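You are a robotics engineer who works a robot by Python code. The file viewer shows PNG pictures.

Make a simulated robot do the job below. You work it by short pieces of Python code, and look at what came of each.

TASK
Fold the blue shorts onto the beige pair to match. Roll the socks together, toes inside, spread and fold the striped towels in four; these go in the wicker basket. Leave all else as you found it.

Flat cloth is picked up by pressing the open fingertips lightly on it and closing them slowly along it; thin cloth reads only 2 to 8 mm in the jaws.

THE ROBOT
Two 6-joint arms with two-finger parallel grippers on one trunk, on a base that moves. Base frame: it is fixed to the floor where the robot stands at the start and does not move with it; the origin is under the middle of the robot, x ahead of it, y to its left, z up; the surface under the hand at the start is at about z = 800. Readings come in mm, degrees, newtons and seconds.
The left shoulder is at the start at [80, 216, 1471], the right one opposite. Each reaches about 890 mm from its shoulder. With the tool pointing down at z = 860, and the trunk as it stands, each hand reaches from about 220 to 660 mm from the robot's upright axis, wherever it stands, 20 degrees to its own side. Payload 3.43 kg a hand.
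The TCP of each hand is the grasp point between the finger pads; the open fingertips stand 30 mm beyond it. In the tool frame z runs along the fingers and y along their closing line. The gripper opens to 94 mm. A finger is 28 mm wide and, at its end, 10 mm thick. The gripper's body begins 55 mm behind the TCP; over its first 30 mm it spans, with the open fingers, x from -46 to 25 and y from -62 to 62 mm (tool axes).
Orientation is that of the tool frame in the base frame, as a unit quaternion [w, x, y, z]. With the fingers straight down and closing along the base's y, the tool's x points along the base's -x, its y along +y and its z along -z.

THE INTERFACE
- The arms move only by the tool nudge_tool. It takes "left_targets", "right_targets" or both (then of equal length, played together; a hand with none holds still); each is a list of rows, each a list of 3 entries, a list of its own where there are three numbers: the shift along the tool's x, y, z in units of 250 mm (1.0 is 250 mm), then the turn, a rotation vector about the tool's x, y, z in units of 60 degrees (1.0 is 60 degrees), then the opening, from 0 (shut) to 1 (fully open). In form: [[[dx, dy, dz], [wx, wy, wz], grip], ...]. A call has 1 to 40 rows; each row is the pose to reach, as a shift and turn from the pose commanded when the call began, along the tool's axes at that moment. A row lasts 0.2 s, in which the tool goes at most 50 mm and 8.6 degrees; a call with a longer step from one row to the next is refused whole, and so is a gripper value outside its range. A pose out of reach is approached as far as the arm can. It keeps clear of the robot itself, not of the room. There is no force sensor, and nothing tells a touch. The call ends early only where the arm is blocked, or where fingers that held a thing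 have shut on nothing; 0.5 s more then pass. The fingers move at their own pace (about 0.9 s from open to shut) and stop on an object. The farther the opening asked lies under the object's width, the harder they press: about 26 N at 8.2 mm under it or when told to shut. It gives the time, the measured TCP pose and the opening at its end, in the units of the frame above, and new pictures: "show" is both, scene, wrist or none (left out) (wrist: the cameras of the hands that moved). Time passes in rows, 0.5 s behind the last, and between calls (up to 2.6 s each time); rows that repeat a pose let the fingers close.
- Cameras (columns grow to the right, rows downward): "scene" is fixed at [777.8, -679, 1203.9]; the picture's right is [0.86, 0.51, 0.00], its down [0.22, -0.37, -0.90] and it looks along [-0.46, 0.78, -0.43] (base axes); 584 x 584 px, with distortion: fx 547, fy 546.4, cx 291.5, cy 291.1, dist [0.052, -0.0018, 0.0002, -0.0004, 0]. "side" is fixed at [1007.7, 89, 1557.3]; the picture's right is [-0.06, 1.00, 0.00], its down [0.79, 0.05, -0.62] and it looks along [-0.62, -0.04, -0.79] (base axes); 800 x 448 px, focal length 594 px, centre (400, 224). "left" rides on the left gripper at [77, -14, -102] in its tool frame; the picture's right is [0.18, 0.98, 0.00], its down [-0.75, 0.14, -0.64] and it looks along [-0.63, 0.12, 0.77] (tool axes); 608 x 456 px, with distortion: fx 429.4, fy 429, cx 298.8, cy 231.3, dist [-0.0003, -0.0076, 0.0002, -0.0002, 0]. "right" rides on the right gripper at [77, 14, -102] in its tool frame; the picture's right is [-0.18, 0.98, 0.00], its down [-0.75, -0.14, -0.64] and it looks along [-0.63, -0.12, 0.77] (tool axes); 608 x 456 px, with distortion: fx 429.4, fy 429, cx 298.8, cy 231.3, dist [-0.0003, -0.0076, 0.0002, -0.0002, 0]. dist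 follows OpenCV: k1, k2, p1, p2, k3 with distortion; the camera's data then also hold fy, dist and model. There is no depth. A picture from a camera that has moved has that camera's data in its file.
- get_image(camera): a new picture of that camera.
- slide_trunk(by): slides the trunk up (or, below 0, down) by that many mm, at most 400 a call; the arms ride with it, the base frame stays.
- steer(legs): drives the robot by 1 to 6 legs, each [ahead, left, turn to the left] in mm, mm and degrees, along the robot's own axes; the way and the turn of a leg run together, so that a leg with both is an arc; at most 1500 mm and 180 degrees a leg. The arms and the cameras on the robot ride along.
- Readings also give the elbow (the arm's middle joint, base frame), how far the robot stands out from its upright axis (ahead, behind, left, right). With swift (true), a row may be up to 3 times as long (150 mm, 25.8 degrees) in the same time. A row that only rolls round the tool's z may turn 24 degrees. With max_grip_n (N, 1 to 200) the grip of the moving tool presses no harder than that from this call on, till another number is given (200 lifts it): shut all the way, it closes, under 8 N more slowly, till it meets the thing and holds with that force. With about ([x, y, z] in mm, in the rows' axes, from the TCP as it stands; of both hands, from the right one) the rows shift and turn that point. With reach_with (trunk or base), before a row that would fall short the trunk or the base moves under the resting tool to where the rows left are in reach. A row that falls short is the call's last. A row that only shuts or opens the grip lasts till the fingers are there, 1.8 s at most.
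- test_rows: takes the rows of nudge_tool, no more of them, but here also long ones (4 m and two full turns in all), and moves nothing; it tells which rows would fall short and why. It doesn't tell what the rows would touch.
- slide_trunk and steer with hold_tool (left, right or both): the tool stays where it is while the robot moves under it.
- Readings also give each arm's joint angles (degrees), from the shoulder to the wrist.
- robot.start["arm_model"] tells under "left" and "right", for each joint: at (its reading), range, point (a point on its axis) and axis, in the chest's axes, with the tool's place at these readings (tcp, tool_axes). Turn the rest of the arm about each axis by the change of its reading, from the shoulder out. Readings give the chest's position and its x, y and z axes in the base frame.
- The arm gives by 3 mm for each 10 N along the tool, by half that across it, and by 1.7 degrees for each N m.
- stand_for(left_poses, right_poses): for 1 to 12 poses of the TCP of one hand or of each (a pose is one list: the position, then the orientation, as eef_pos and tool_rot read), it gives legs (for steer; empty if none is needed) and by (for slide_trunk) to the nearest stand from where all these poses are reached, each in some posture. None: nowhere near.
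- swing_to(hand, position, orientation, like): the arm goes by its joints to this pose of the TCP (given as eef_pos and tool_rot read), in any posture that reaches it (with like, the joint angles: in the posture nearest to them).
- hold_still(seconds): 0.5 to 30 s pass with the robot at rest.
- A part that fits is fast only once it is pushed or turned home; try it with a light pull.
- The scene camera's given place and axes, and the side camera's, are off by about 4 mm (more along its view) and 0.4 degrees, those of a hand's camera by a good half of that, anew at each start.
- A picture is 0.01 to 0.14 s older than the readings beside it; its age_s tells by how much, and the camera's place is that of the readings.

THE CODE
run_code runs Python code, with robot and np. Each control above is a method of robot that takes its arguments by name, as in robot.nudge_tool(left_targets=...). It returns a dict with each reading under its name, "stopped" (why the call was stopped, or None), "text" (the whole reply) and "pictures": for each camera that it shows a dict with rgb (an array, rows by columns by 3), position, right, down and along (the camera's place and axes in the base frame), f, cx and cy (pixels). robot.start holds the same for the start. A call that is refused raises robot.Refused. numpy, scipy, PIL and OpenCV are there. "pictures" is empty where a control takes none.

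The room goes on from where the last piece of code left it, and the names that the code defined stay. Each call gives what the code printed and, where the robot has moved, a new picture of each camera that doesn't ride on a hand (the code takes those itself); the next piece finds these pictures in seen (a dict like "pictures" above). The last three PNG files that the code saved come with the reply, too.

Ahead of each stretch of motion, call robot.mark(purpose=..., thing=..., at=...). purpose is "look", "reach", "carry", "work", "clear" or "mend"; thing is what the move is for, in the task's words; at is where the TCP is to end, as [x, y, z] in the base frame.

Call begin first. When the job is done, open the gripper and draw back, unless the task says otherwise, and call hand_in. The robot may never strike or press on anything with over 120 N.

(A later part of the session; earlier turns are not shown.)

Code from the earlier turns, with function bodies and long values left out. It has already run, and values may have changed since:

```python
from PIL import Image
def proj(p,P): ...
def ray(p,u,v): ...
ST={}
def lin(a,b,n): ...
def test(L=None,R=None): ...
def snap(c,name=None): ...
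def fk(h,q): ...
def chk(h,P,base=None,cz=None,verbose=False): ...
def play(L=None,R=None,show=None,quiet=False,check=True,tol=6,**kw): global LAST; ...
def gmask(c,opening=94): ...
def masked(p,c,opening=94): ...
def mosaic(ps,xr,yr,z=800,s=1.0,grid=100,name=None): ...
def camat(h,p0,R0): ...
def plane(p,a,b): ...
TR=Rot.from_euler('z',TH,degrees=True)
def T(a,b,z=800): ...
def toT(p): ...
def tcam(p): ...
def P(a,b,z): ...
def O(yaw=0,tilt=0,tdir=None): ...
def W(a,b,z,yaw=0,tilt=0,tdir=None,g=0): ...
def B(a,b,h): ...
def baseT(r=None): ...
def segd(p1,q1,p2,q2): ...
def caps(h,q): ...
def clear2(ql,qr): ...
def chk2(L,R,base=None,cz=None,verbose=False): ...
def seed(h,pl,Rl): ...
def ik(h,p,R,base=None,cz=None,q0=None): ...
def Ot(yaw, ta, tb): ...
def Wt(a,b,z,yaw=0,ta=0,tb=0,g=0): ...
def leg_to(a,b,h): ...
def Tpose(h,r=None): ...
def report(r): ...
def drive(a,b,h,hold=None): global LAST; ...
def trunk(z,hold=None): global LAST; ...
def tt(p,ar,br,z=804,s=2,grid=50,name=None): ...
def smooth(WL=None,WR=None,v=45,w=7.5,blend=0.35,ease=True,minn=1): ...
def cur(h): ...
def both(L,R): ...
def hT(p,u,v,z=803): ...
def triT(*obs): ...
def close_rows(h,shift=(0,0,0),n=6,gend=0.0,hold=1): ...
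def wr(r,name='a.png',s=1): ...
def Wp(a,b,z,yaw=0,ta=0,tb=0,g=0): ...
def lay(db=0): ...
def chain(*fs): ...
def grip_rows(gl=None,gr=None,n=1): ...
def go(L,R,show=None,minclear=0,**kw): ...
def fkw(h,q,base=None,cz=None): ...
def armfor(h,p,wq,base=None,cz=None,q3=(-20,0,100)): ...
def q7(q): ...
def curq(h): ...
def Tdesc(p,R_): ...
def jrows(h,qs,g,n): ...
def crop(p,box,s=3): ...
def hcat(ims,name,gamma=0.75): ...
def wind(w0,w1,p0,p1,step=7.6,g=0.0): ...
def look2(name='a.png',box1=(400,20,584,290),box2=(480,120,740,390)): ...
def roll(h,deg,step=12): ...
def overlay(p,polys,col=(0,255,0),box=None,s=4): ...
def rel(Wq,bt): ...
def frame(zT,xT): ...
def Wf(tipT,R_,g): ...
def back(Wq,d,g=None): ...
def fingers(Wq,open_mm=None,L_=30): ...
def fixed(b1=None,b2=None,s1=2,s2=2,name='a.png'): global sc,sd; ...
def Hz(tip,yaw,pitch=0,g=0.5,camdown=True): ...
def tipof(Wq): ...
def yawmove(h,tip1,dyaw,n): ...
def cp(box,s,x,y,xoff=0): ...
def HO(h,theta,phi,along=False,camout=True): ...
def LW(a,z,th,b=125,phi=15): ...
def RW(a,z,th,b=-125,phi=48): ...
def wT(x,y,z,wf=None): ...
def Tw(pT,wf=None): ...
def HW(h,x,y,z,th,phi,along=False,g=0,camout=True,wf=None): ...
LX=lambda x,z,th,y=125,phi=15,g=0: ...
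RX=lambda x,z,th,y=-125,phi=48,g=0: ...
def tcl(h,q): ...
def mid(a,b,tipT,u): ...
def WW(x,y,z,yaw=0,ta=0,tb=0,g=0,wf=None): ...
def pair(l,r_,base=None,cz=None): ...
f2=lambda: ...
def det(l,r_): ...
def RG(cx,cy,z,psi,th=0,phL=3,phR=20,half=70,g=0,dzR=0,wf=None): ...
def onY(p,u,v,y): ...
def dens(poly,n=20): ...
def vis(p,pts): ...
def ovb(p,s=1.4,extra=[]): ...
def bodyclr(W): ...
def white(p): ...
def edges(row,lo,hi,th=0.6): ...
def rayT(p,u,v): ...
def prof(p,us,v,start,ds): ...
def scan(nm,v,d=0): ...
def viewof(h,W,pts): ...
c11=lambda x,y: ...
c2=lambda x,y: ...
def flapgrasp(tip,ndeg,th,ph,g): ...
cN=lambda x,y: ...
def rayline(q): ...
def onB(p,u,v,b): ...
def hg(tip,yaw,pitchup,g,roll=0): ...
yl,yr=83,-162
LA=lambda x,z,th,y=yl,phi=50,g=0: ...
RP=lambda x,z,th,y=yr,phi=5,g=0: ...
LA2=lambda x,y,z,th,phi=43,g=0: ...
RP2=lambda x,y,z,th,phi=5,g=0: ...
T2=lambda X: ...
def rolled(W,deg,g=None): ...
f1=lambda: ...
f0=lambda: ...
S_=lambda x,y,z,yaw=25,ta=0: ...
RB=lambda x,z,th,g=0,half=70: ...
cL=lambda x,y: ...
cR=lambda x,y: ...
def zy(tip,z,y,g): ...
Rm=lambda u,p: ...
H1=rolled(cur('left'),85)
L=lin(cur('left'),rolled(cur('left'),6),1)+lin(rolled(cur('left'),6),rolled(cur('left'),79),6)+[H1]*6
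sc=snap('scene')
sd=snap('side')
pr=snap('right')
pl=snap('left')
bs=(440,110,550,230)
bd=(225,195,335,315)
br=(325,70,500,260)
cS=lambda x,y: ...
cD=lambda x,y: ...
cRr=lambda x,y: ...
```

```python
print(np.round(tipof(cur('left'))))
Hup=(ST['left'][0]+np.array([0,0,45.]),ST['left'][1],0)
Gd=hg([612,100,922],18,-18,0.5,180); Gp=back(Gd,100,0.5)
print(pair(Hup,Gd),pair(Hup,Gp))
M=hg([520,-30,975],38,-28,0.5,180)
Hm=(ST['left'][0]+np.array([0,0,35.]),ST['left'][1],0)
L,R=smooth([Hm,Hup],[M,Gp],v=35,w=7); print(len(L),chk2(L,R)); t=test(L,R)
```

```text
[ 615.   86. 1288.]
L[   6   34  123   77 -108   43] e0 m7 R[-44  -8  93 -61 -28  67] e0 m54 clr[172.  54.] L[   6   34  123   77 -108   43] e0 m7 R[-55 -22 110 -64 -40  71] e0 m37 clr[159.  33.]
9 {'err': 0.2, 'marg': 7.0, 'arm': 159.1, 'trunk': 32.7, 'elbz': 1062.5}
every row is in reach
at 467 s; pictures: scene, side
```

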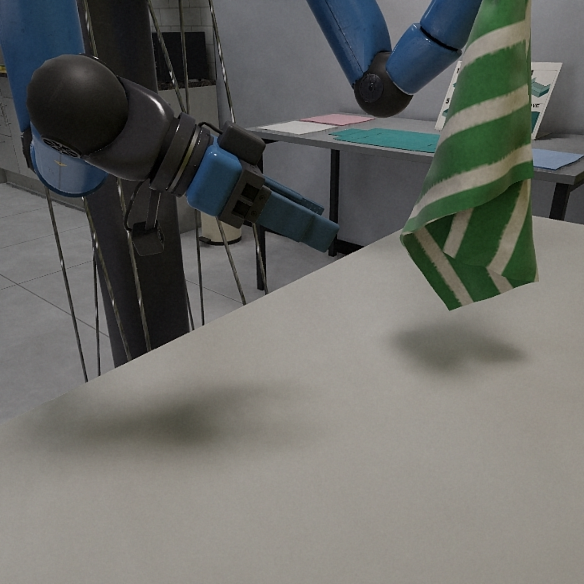

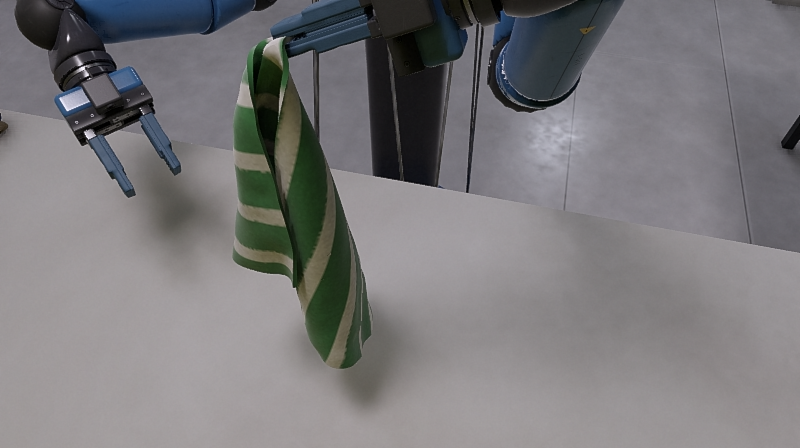

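```python
robot.mark(purpose='reach',thing='green striped towel (lowest corner)',at=[float(v) for v in Gd[0]])
r=go(L,R,minclear=15)
r=robot.hold_still(seconds=1.5); LAST=r
sc=snap('scene'); pr=snap('right'); sd=snap('side')
hcat([overlay(pr,list(fingers(Gd)),box=(100,0,520,300),s=2.6),crop(sc,(330,130,560,320),3.4)],'a.png',0.9)
```

```text
9 rows {'err': 0.2, 'marg': 7.0, 'arm': 159.1, 'trunk': 32.7, 'elbz': 1062.5} every row is in reach
left T[ 609.7  111.3 1343.7] z-axis [0.18, -0.91, -0.37] y-axis [0.3, 0.41, -0.86] grip 2.8 err [-0.3 -1.6 -0.2] j [6, 34, 123, 77, -108, 43]
right T[494.   60.8 962.3] z-axis [0.91, 0.29, -0.31] y-axis [-0.31, 0.95, 0.0] grip 48.0 err [-0.4 -0.9  0.1] j [-55, -22, 110, -65, -40, 72]
t 470.2 baseT [105.   39.4   0.3] chest z 1425.1 stopped None
at 472 s; pictures: scene, side, a.png
```

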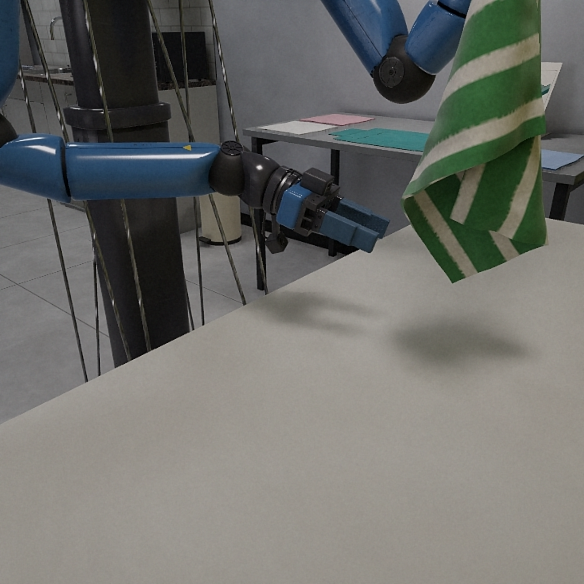

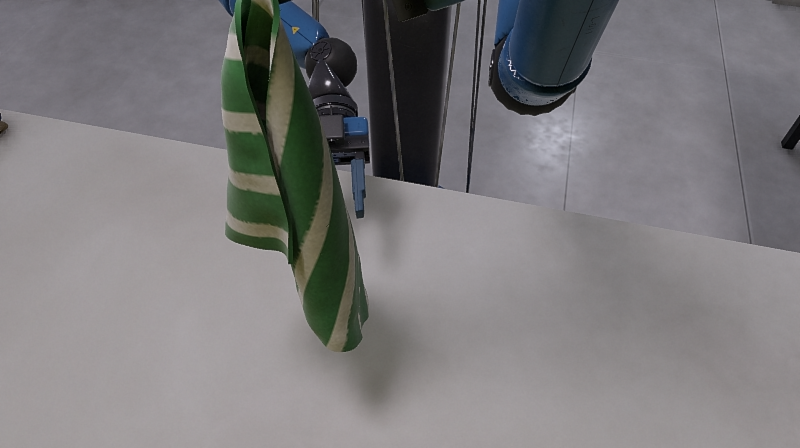

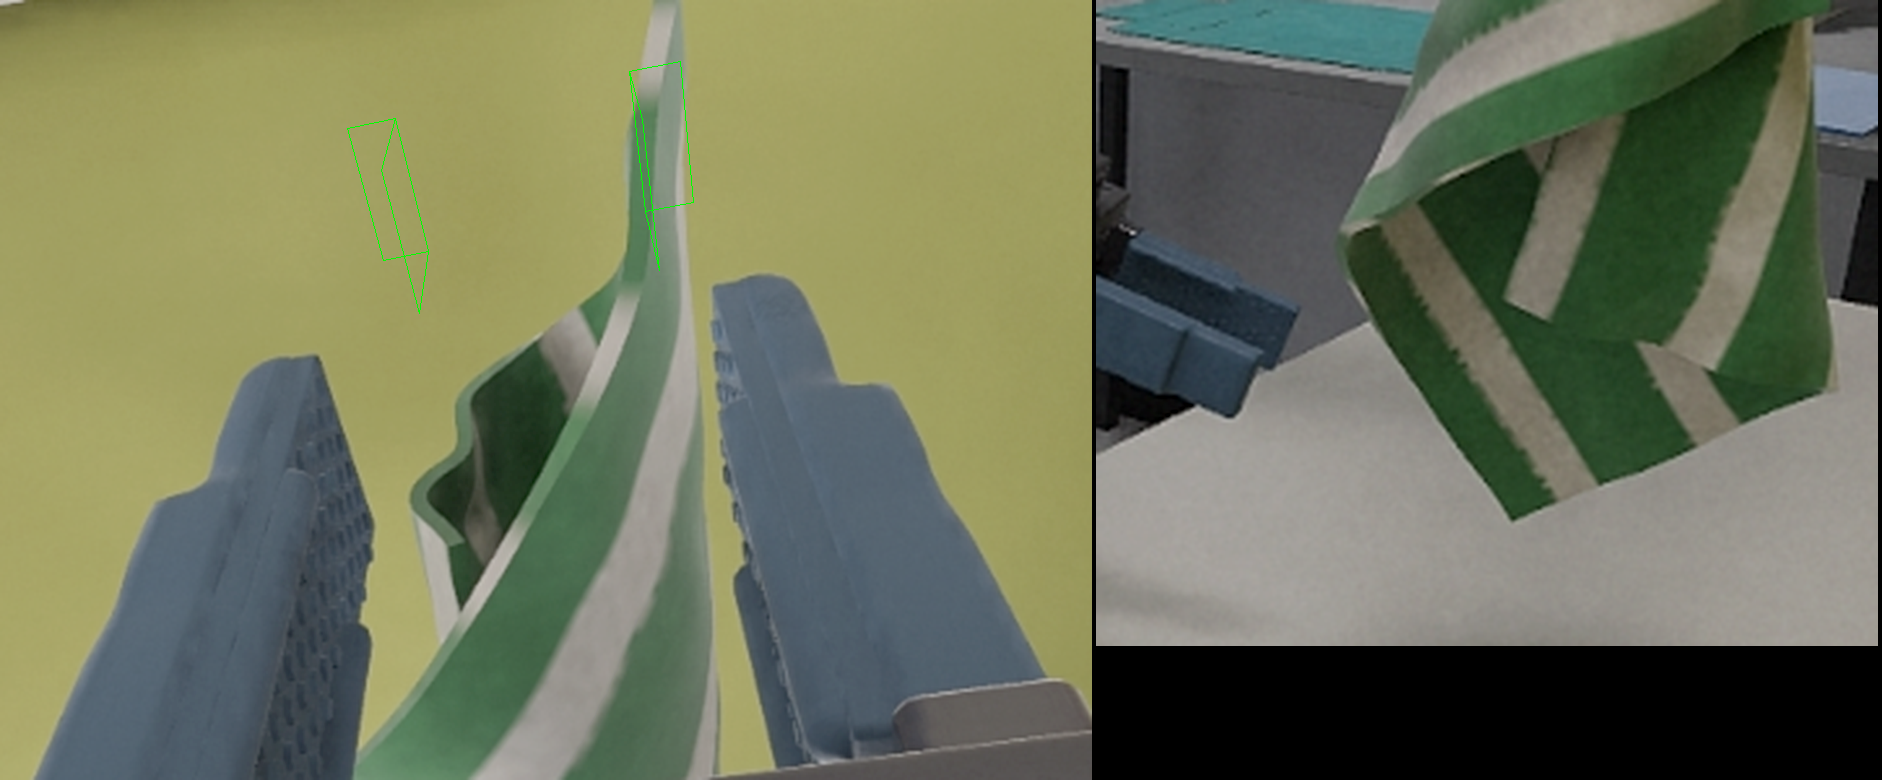

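```python
def hitplane(p,uv,pl_):
    n,d=pl_; o=np.array(p['position']); v=ray(p,*uv); return toT(o+v*(d-n@o)/(n@v))
cRr=lambda x,y:cp((100,0),2.6,x,y); cS=lambda x,y:cp((330,130),3.4,x,y,1096)
pl_=plane(pr,cRr(668,0),cRr(645,110))
for nm,q in (('corner',(1512,520)),('hem30',(1455,435)),('short hem',(1600,483))):
    X=hitplane(sc,cS(*q),pl_); print(nm,np.round(X),np.round((proj(pr,P(*X))-[100,0])*2.6))
pl2_=plane(pr,cRr(632,200),cRr(620,310)); X=hitplane(sc,cS(1390,335),pl2_); print('hem up',np.round(X),np.round((proj(pr,P(*X))-[100,0])*2.6))
sw=[]
for i in range(5):
    p=snap('scene'); im=p['rgb'].astype(int); m=(im[250:300,420:490,1]-im[250:300,420:490,0]>15); ys,xs=np.nonzero(m); k=ys.argmax(); sw.append((xs[ys>=ys.max()-1].mean()+420,ys.max()+250))
print(sw)
```

```text
corner [604. 135. 890.] [676. -46.]
hem30 [586. 112. 929.] [628. 186.]
short hem [636. 137. 914.] [645. 104.]
hem up [563.  93. 970.] [604. 444.]
[(np.float64(453.2857142857143), np.int64(282)), (np.float64(453.8333333333333), np.int64(282)), (np.float64(453.0), np.int64(282)), (np.float64(453.25), np.int64(282)), (np.float64(453.25), np.int64(282))]
at 472 s; pictures: none, as the robot has not moved
```

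```python
Gd=hg([615,126,915],20,-15,0.47,180)
L,R=chain(lambda:smooth(None,[back(Gd,55,0.47),Gd],v=22,w=6),lambda:(None,close_rows('right',(0,0,0),4,hold=3)))
r=go(None,R,show='wrist',minclear=10)
pr=r['pictures']['right']; sc=snap('scene')
hcat([crop(pr,(100,0,520,300),2.6),crop(sc,(330,130,560,320),3.4)],'a.png',0.8)
WF=list(baseT())
for nm,l,r_ in (('S1',hg(wT(700,30,1125),-62,-18,0,-45),WW(418,-262,1045,45,35,20)),('S1b',hg(wT(700,30,1125),-55,-18,0,-35),WW(430,-250,1045,45,38,22)),('S2',HW('left',560,175,852,-12,52,True),WW(272,-118,835,45,10,8))):
    print(nm,pair(l,r_),round(np.linalg.norm(np.array(tipof(l))-np.array(tipof(r_)))))
```

```text
14 rows {'err': 0.2, 'marg': 7.0, 'arm': 155.8, 'trunk': 34.7, 'elbz': 1061.0} every row is in reach
left T[ 609.9  111.  1343.9] z-axis [0.18, -0.91, -0.37] y-axis [0.3, 0.41, -0.86] grip 2.8 err [-0.2 -2.   0. ] j [6, 34, 123, 77, -108, 44]
right T[587.6 114.8 922.9] z-axis [0.91, 0.33, -0.26] y-axis [-0.34, 0.94, -0.0] grip 7.2 err [-0.2 -1.3  0.1] j [-46, -6, 87, -74, -26, 79]
t 480.3 baseT [105.   39.4   0.3] chest z 1425.1 stopped None
S1 L[  1  28  81  63 -73 163] e0 m9 R[  31  -12  139   35 -102  -60] e0 m8 clr[315.  43.] 414
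S1b L[  0  25  88  58 -67 160] e0 m12 R[ 29 -13 137  37 -97 -60] e0 m10 clr[313.  40.] 397
S2 L[ 16  43  16  46 -89  66] e0 m14 R[-23 -31 122   3 -79 -22] e0 m25 clr[315.  73.] 411
at 480 s; pictures: scene, side, a.png
```

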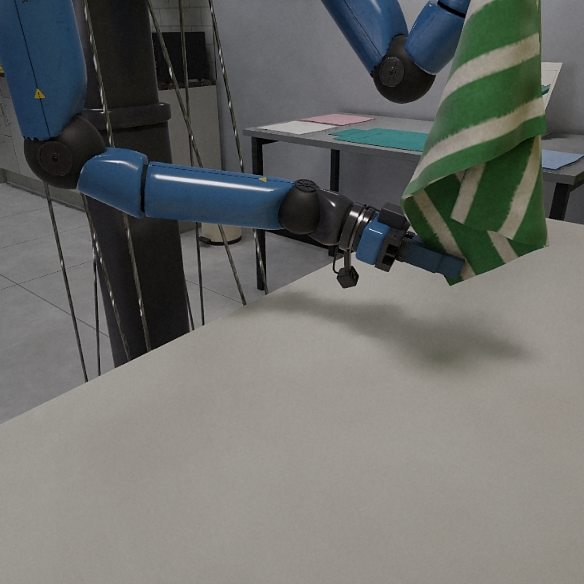

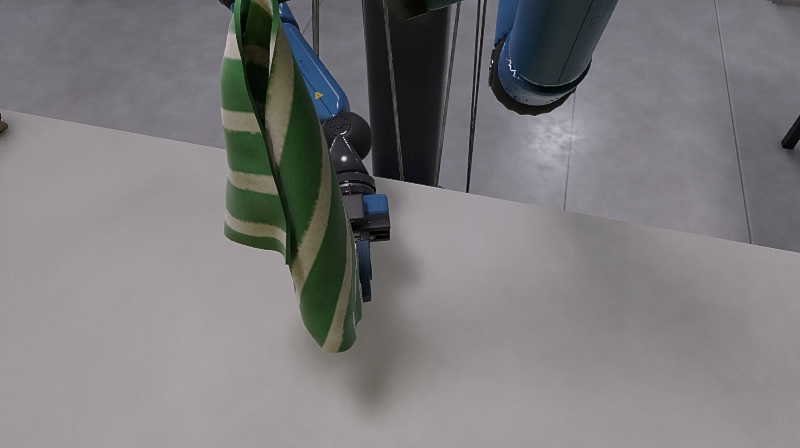

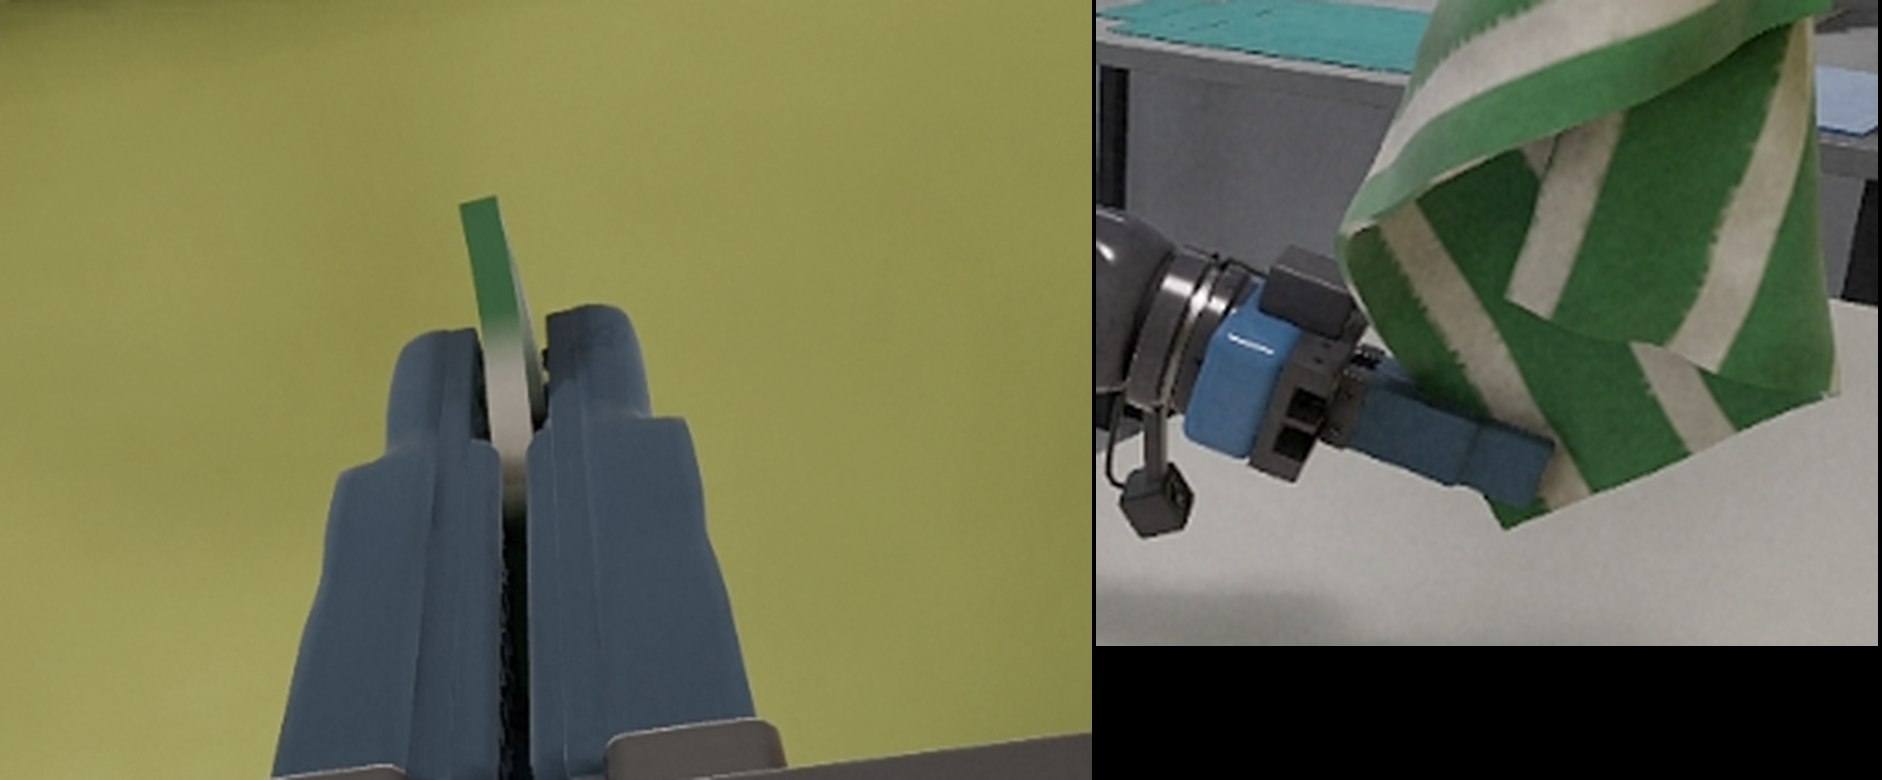

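```python
l0=cur('left'); r0=cur('right')
Le=hg(wT(695,30,1130),-60,-18,0,-35); Re=WW(420,-258,1045,45,36,20)
Lm=mid(l0,Le,wT(590,45,1265),0.5); Rm_=mid(r0,Re,wT(415,-105,965),0.5)
L,R=smooth([Lm,Le],[Rm_,Re],v=35,w=7.5)
print(len(L),[round(np.linalg.norm(np.array(tipof(a))-np.array(tipof(b)))) for a,b in zip(L,R)])
robot.mark(purpose='work',thing='green striped towel (open it out)',at=[float(v) for v in Re[0]])
r=go(L,R,show='wrist',minclear=10)
wr(r,'b.png',1.3)
fixed((100,0,584,500),(0,0,600,448),1.6,1.7)
```

```text
22 [414, 402, 392, 384, 378, 373, 370, 369, 368, 367, 367, 367, 367, 367, 367, 368, 372, 377, 383, 392, 402, 407]
22 rows {'err': 0.2, 'marg': 7.8, 'arm': 168.9, 'trunk': 18.3, 'elbz': 1061.1} every row is in reach
left T[ 785.3   95.8 1139.6] z-axis [0.48, -0.82, -0.31] y-axis [-0.62, -0.57, 0.54] grip 2.8 err [-0.2 -2.   0.3] j [1, 27, 86, 61, -72, 157]
right T[ 509.8 -227.6 1067.2] z-axis [0.58, 0.32, -0.75] y-axis [-0.65, 0.74, -0.18] grip 7.2 err [ 0.7 -1.6 -0.4] j [30, -12, 139, 35, -100, -61]
t 485.2 baseT [105.   39.4   0.3] chest z 1425.1 stopped None
at 486 s; pictures: scene, side, b.png, a.png
```

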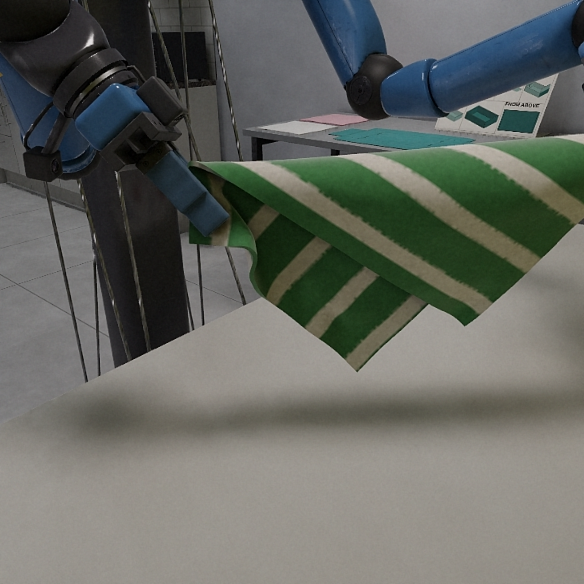

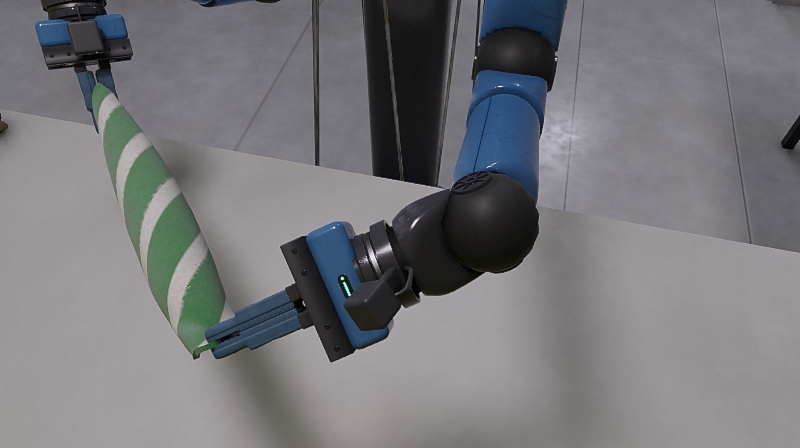

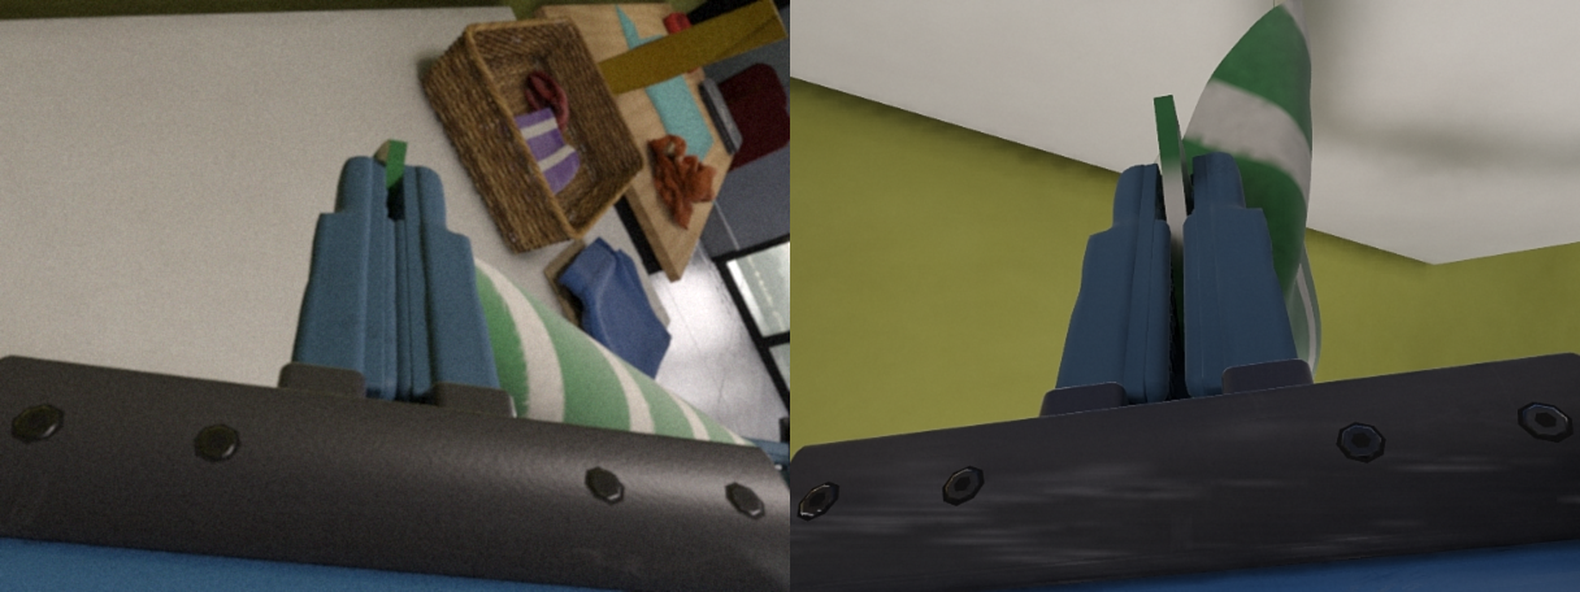

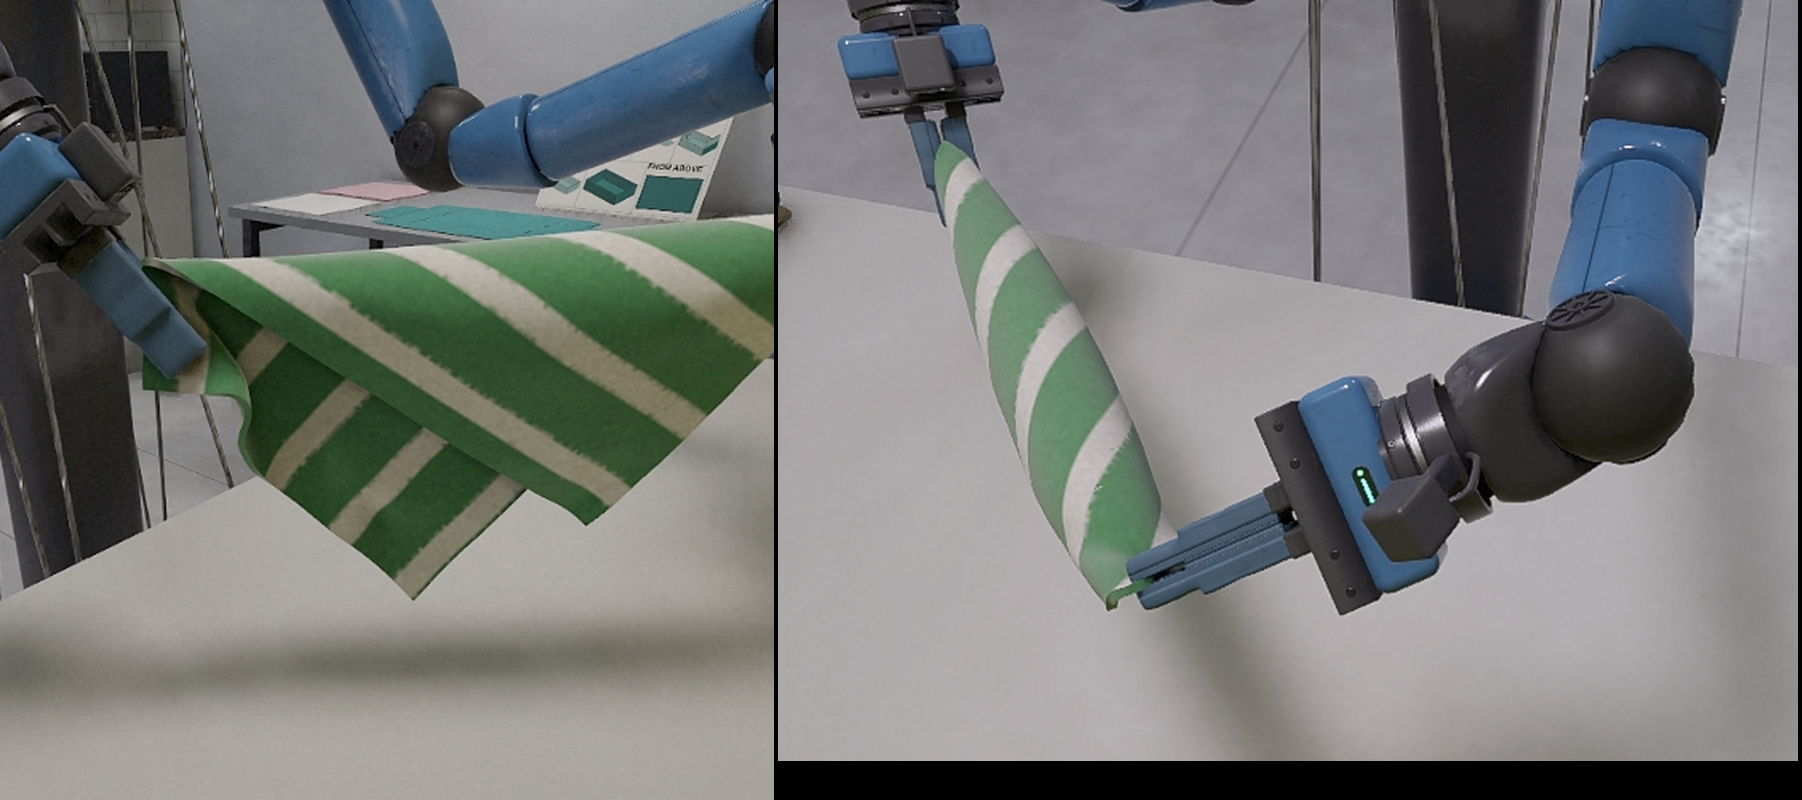

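```python
lT=np.array(tipof(cur('left'))); rT=np.array(tipof(cur('right'))); d=(lT-rT)[:2]; n=np.array([d[1],-d[0],0])/np.linalg.norm(d)
for nm,uv,off in (('C',(466,325),20),('Ca',(357,372),-10)):
    nb=TR.apply(n); X=hitplane(sc,uv,(nb,nb@P(*lT)+off)); print(nm,np.round(Tw(X)))
l0=cur('left'); r0=cur('right')
Le=HW('left',556,178,850,-10,50,True); Re=WW(275,-122,838,45,12,8)
WL=[mid(l0,Le,wT(702,22,1065),0.12),mid(l0,Le,wT(635,95,1005),0.4),Le]
WR=[mid(r0,Re,wT(430,-262,1008),0.15),mid(r0,Re,wT(362,-196,962),0.45),Re]
L,R=smooth(WL,WR,v=30,w=7)
print(len(L),chk2(L,R),[round(np.linalg.norm(np.array(tipof(a))-np.array(tipof(b)))) for a,b in zip(L,R)]); t=test(L,R)
```

```text
C [600. -99. 940.]
Ca [ 509. -150.  871.]
13 {'err': 0.1, 'marg': 9.6, 'arm': 313.9, 'trunk': 25.5, 'elbz': 1063.0} [405, 400, 398, 399, 400, 401, 402, 403, 404, 406, 408, 410, 411]
every row is in reach
at 488 s; pictures: scene, side
```

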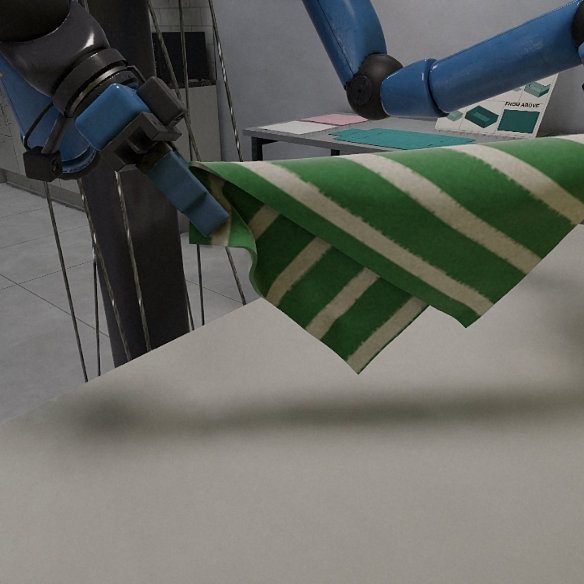

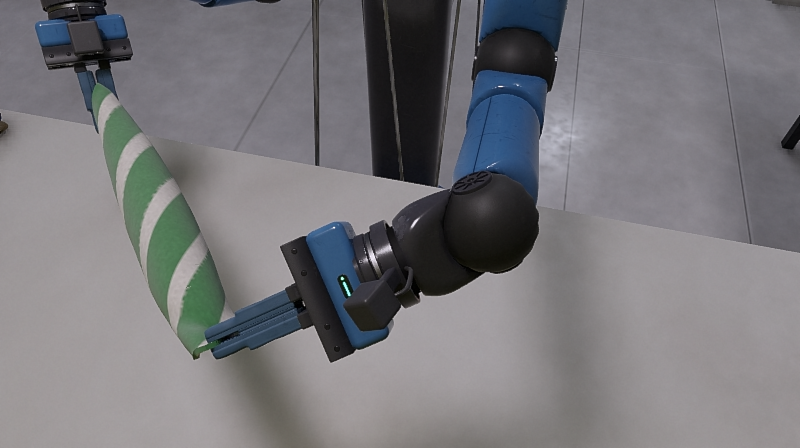

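```python
WL=[mid(l0,Le,wT(700,22,1010),0.2),mid(l0,Le,wT(632,98,955),0.5),Le]
WR=[mid(r0,Re,wT(428,-260,998),0.15),mid(r0,Re,wT(360,-196,945),0.45),Re]
L,R=smooth(WL,WR,v=30,w=7)
print([round(np.linalg.norm(np.array(tipof(a))-np.array(tipof(b)))) for a,b in zip(L,R)])
robot.mark(purpose='work',thing='green striped towel (lay it with the corner free)',at=[float(v) for v in Re[0]])
r=go(L,R,show='wrist',minclear=10)
wr(r,'b.png',1.3)
fixed((100,150,584,520),(100,100,600,448),1.8,2)
```

```text
[405, 400, 396, 394, 394, 395, 397, 400, 402, 403, 405, 408, 410, 411]
14 rows {'err': 0.0, 'marg': 9.1, 'arm': 313.6, 'trunk': 23.4, 'elbz': 1063.4} every row is in reach
left T[662.1 241.8 869.1] z-axis [-0.11, -0.77, -0.63] y-axis [-0.98, -0.01, 0.18] grip 2.8 err [-1.1 -1.5  0.1] j [16, 35, 34, 45, -94, 72]
right T[373.9 -87.1 866.4] z-axis [0.21, 0.14, -0.97] y-axis [-0.71, 0.7, -0.05] grip 7.2 err [-0.5 -1.7 -0.7] j [-22, -32, 123, 3, -76, -24]
t 490.8 baseT [105.   39.4   0.3] chest z 1425.1 stopped None
at 491 s; pictures: scene, side, b.png, a.png
```

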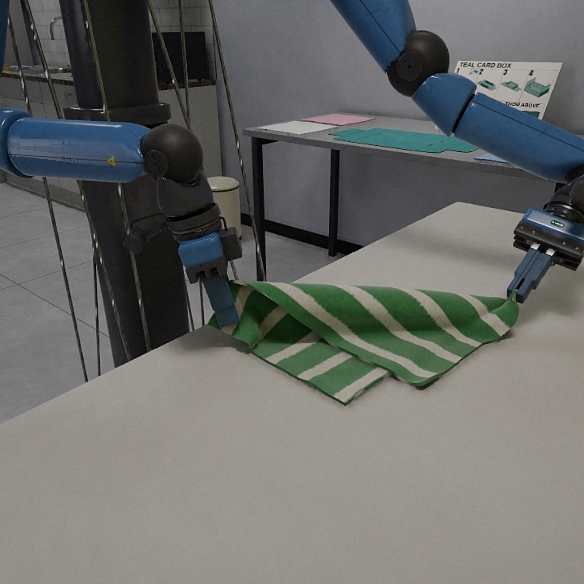

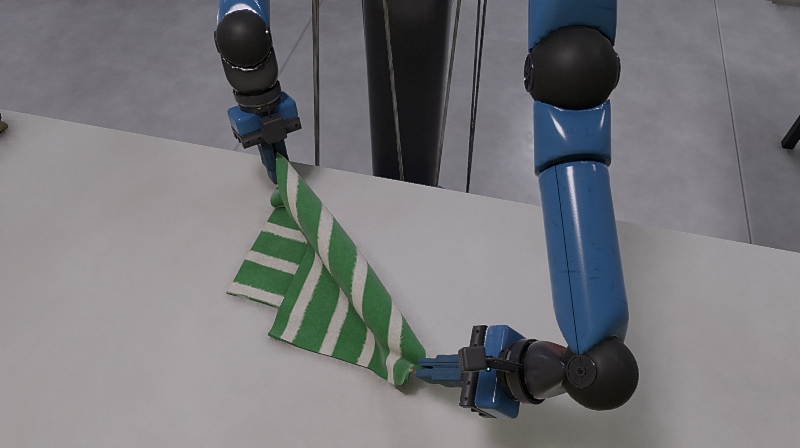

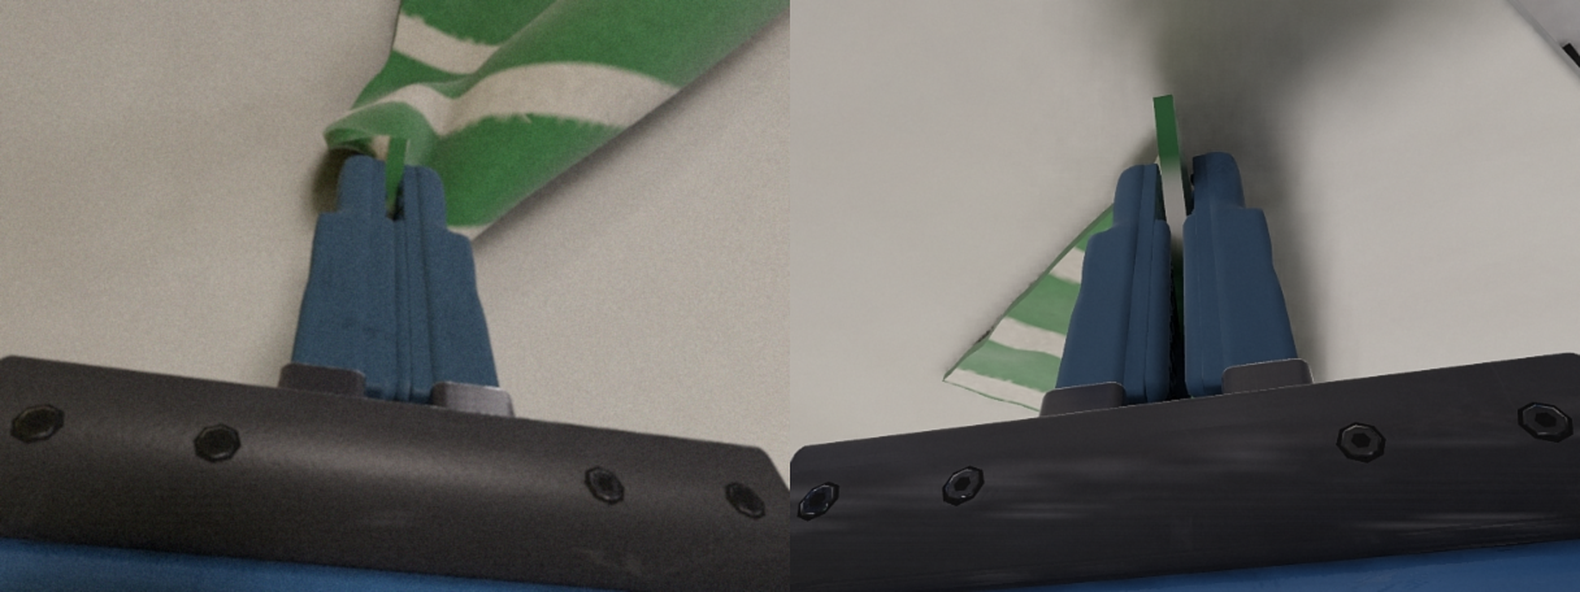

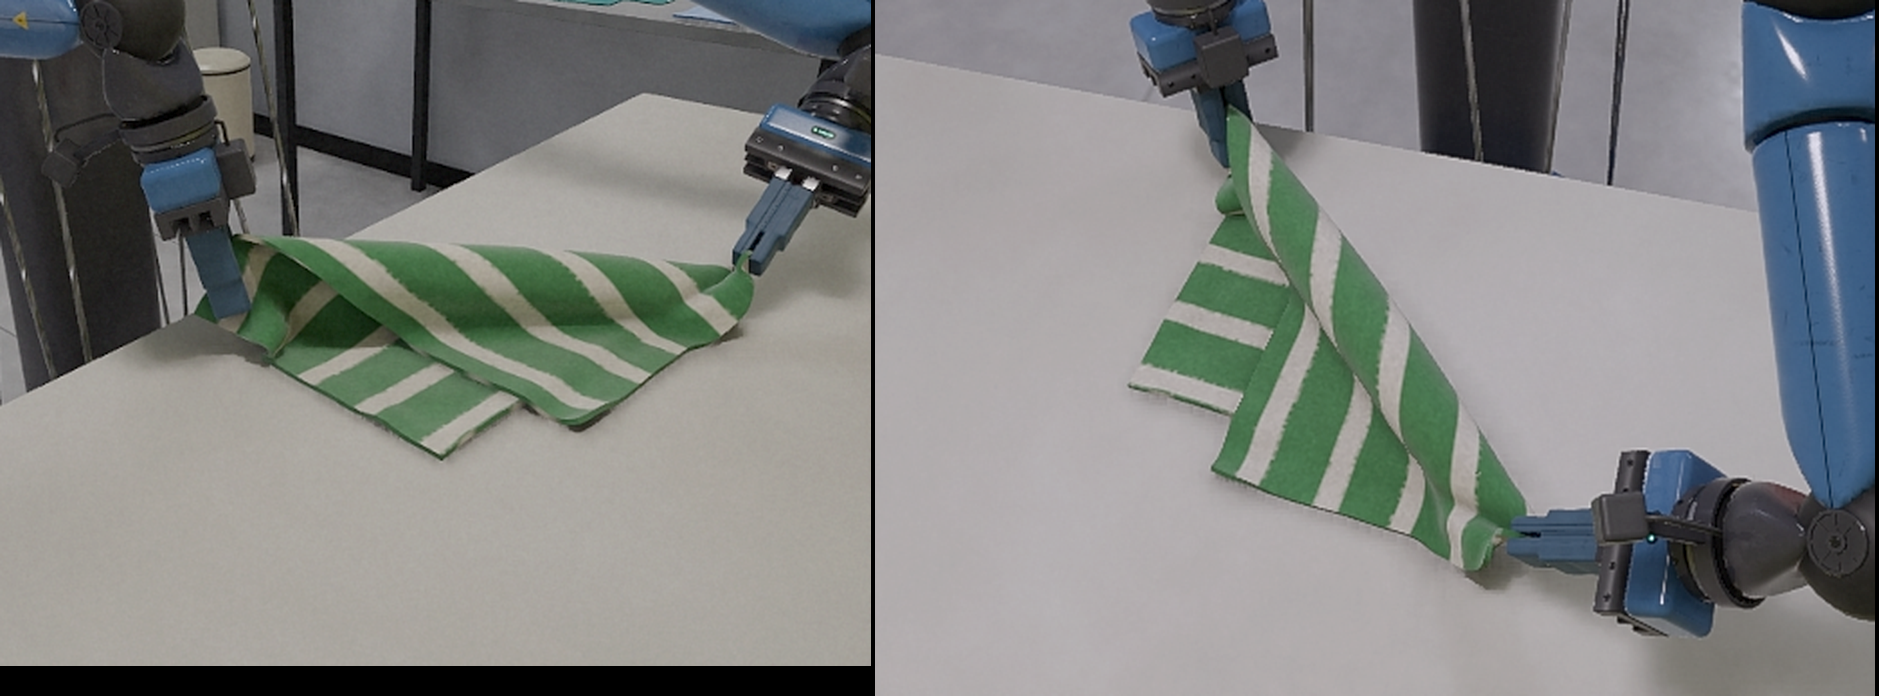

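```python
sc=snap('scene');sd=snap('side');pl=snap('left');pr=snap('right')
Image.fromarray(crop(sd,(170,200,470,448),4)).save('a.png')
Image.fromarray(crop(sc,(280,200,584,480),4)).save('b.png')
Image.fromarray(np.hstack([pl['rgb'],pr['rgb']])).save('c.png')
print(WF,baseT(),yl,yr)
print(Tw(tipof(cur('left'))),Tw(tipof(cur('right'))))
X,res=triT((sd,268.5,334),(sc,421,388));print(Tw(X),res)
```

```text
[np.float64(104.97966380455179), np.float64(39.41319813822872), np.float64(0.29999999999999893)] [105.   39.4   0.3] 83 -162
[556. 178. 850.] [ 275. -122.  838.]
[535.5 -47.3 808.1] [2. 2.]
at 491 s; pictures: a.png, b.png, c.png
```

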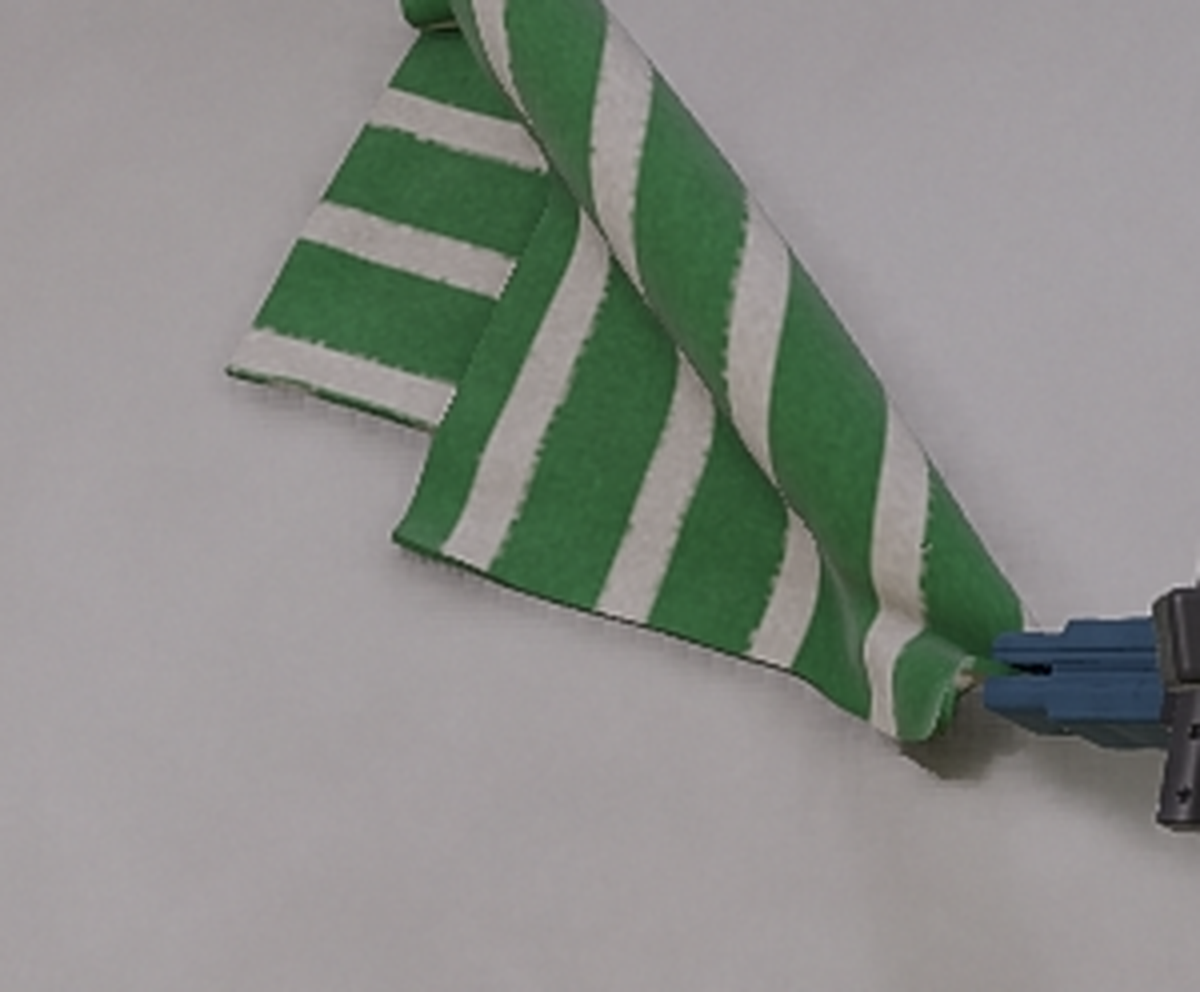

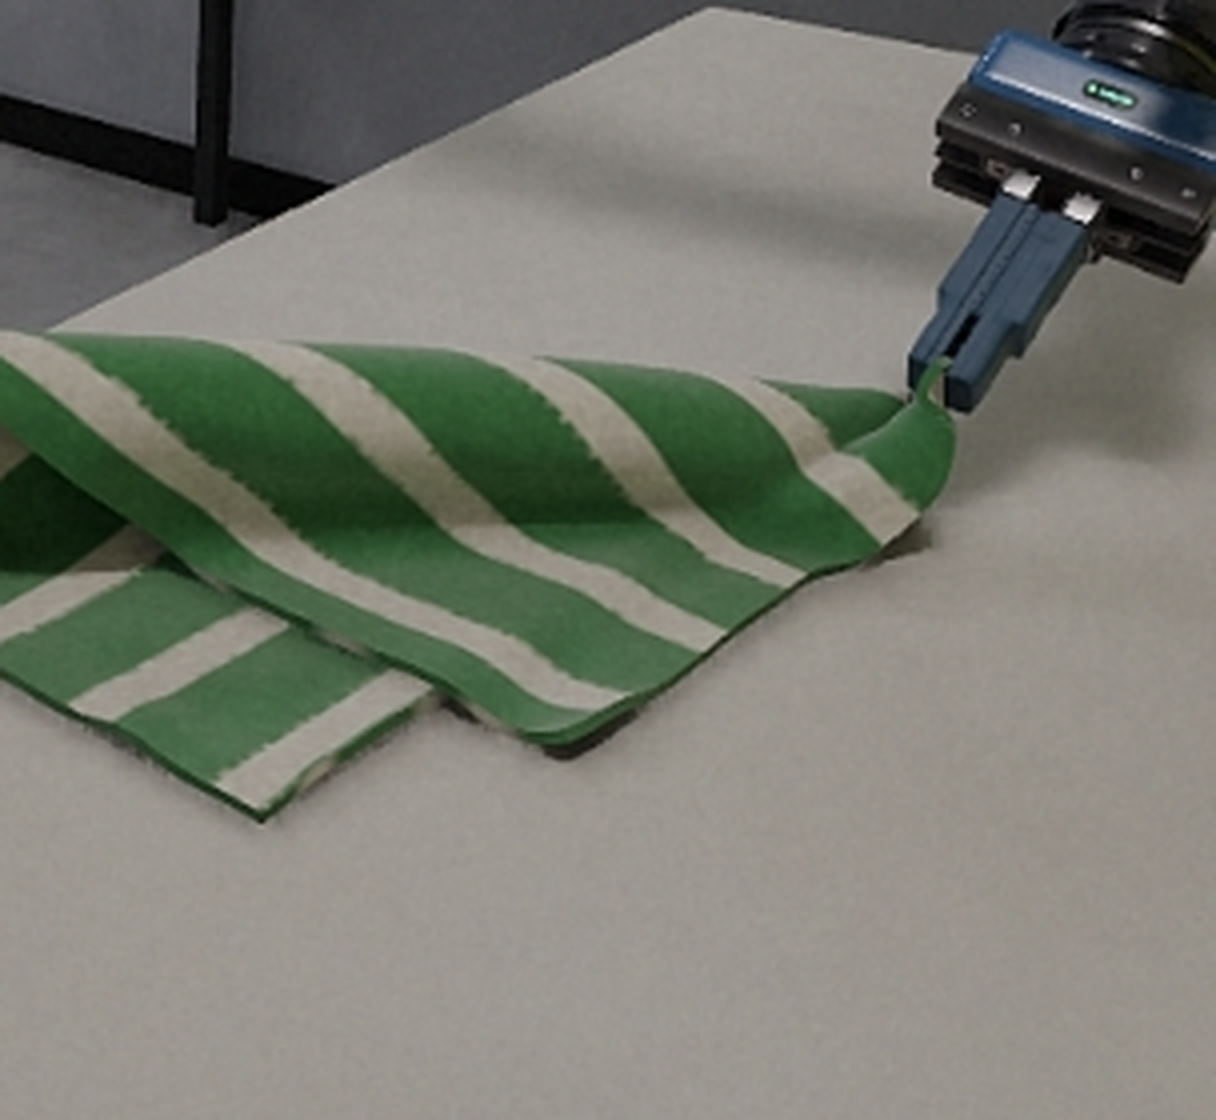

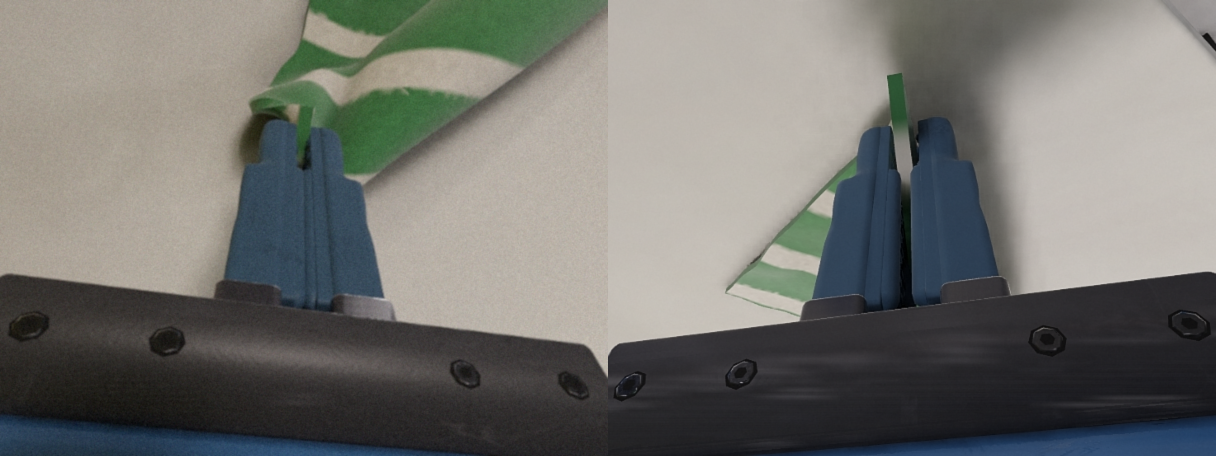

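```python
S=lambda u,v:(170+u/4-0.5,200+v/4-0.5); C_=lambda u,v:(280+u/4-0.5,200+v/4-0.5)
pts={'C':((394,537),(556,741)),'hem1a':((441,550),(612,712)),'hem1b':((490,570),(633,696)),'hem2a':((596,607),(700,652)),'hem2b':((648,624),(727,633)),'hem3a':((745,655),(793,588)),'Ca':((226,371),(262,815)),'cross':((438,428),(432,686))}
for k,(a,b) in pts.items():
    X,res=triT((sd,*S(*a)),(sc,*C_(*b))); print(k,Tw(X),res,'side@805',Tw(hT(sd,*S(*a),805)))
Image.fromarray(crop(sd,(150,80,470,400),3)).save('a.png')
Image.fromarray(crop(sc,(150,180,584,480),3)).save('b.png')
```

```text
C [534.1 -47.7 810.7] [0.3 0.3] side@805 [531.8 -49.7 805. ]
hem1a [539.8 -27.9 815.5] [2.2 2.2] side@805 [532.7 -31.9 805. ]
hem1b [539.7 -10.4 811.4] [0.8 0.8] side@805 [536.  -12.6 805. ]
hem2a [543.8  29.1 810. ] [0.6 0.6] side@805 [540.8  27.7 805. ]
hem2b [544.8  47.9 808.6] [0.4 0.4] side@805 [542.7  47.  805. ]
hem3a [550.6  84.1 812.3] [1.3 1.3] side@805 [546.   82.5 805. ]
Ca [ 484.3 -133.3  807.9] [0.5 0.5] side@805 [ 482.1 -134.9  805. ]
cross [490.1 -47.8 811.7] [0.1 0.1] side@805 [486.8 -50.2 805. ]
at 491 s; pictures: a.png, b.png
```

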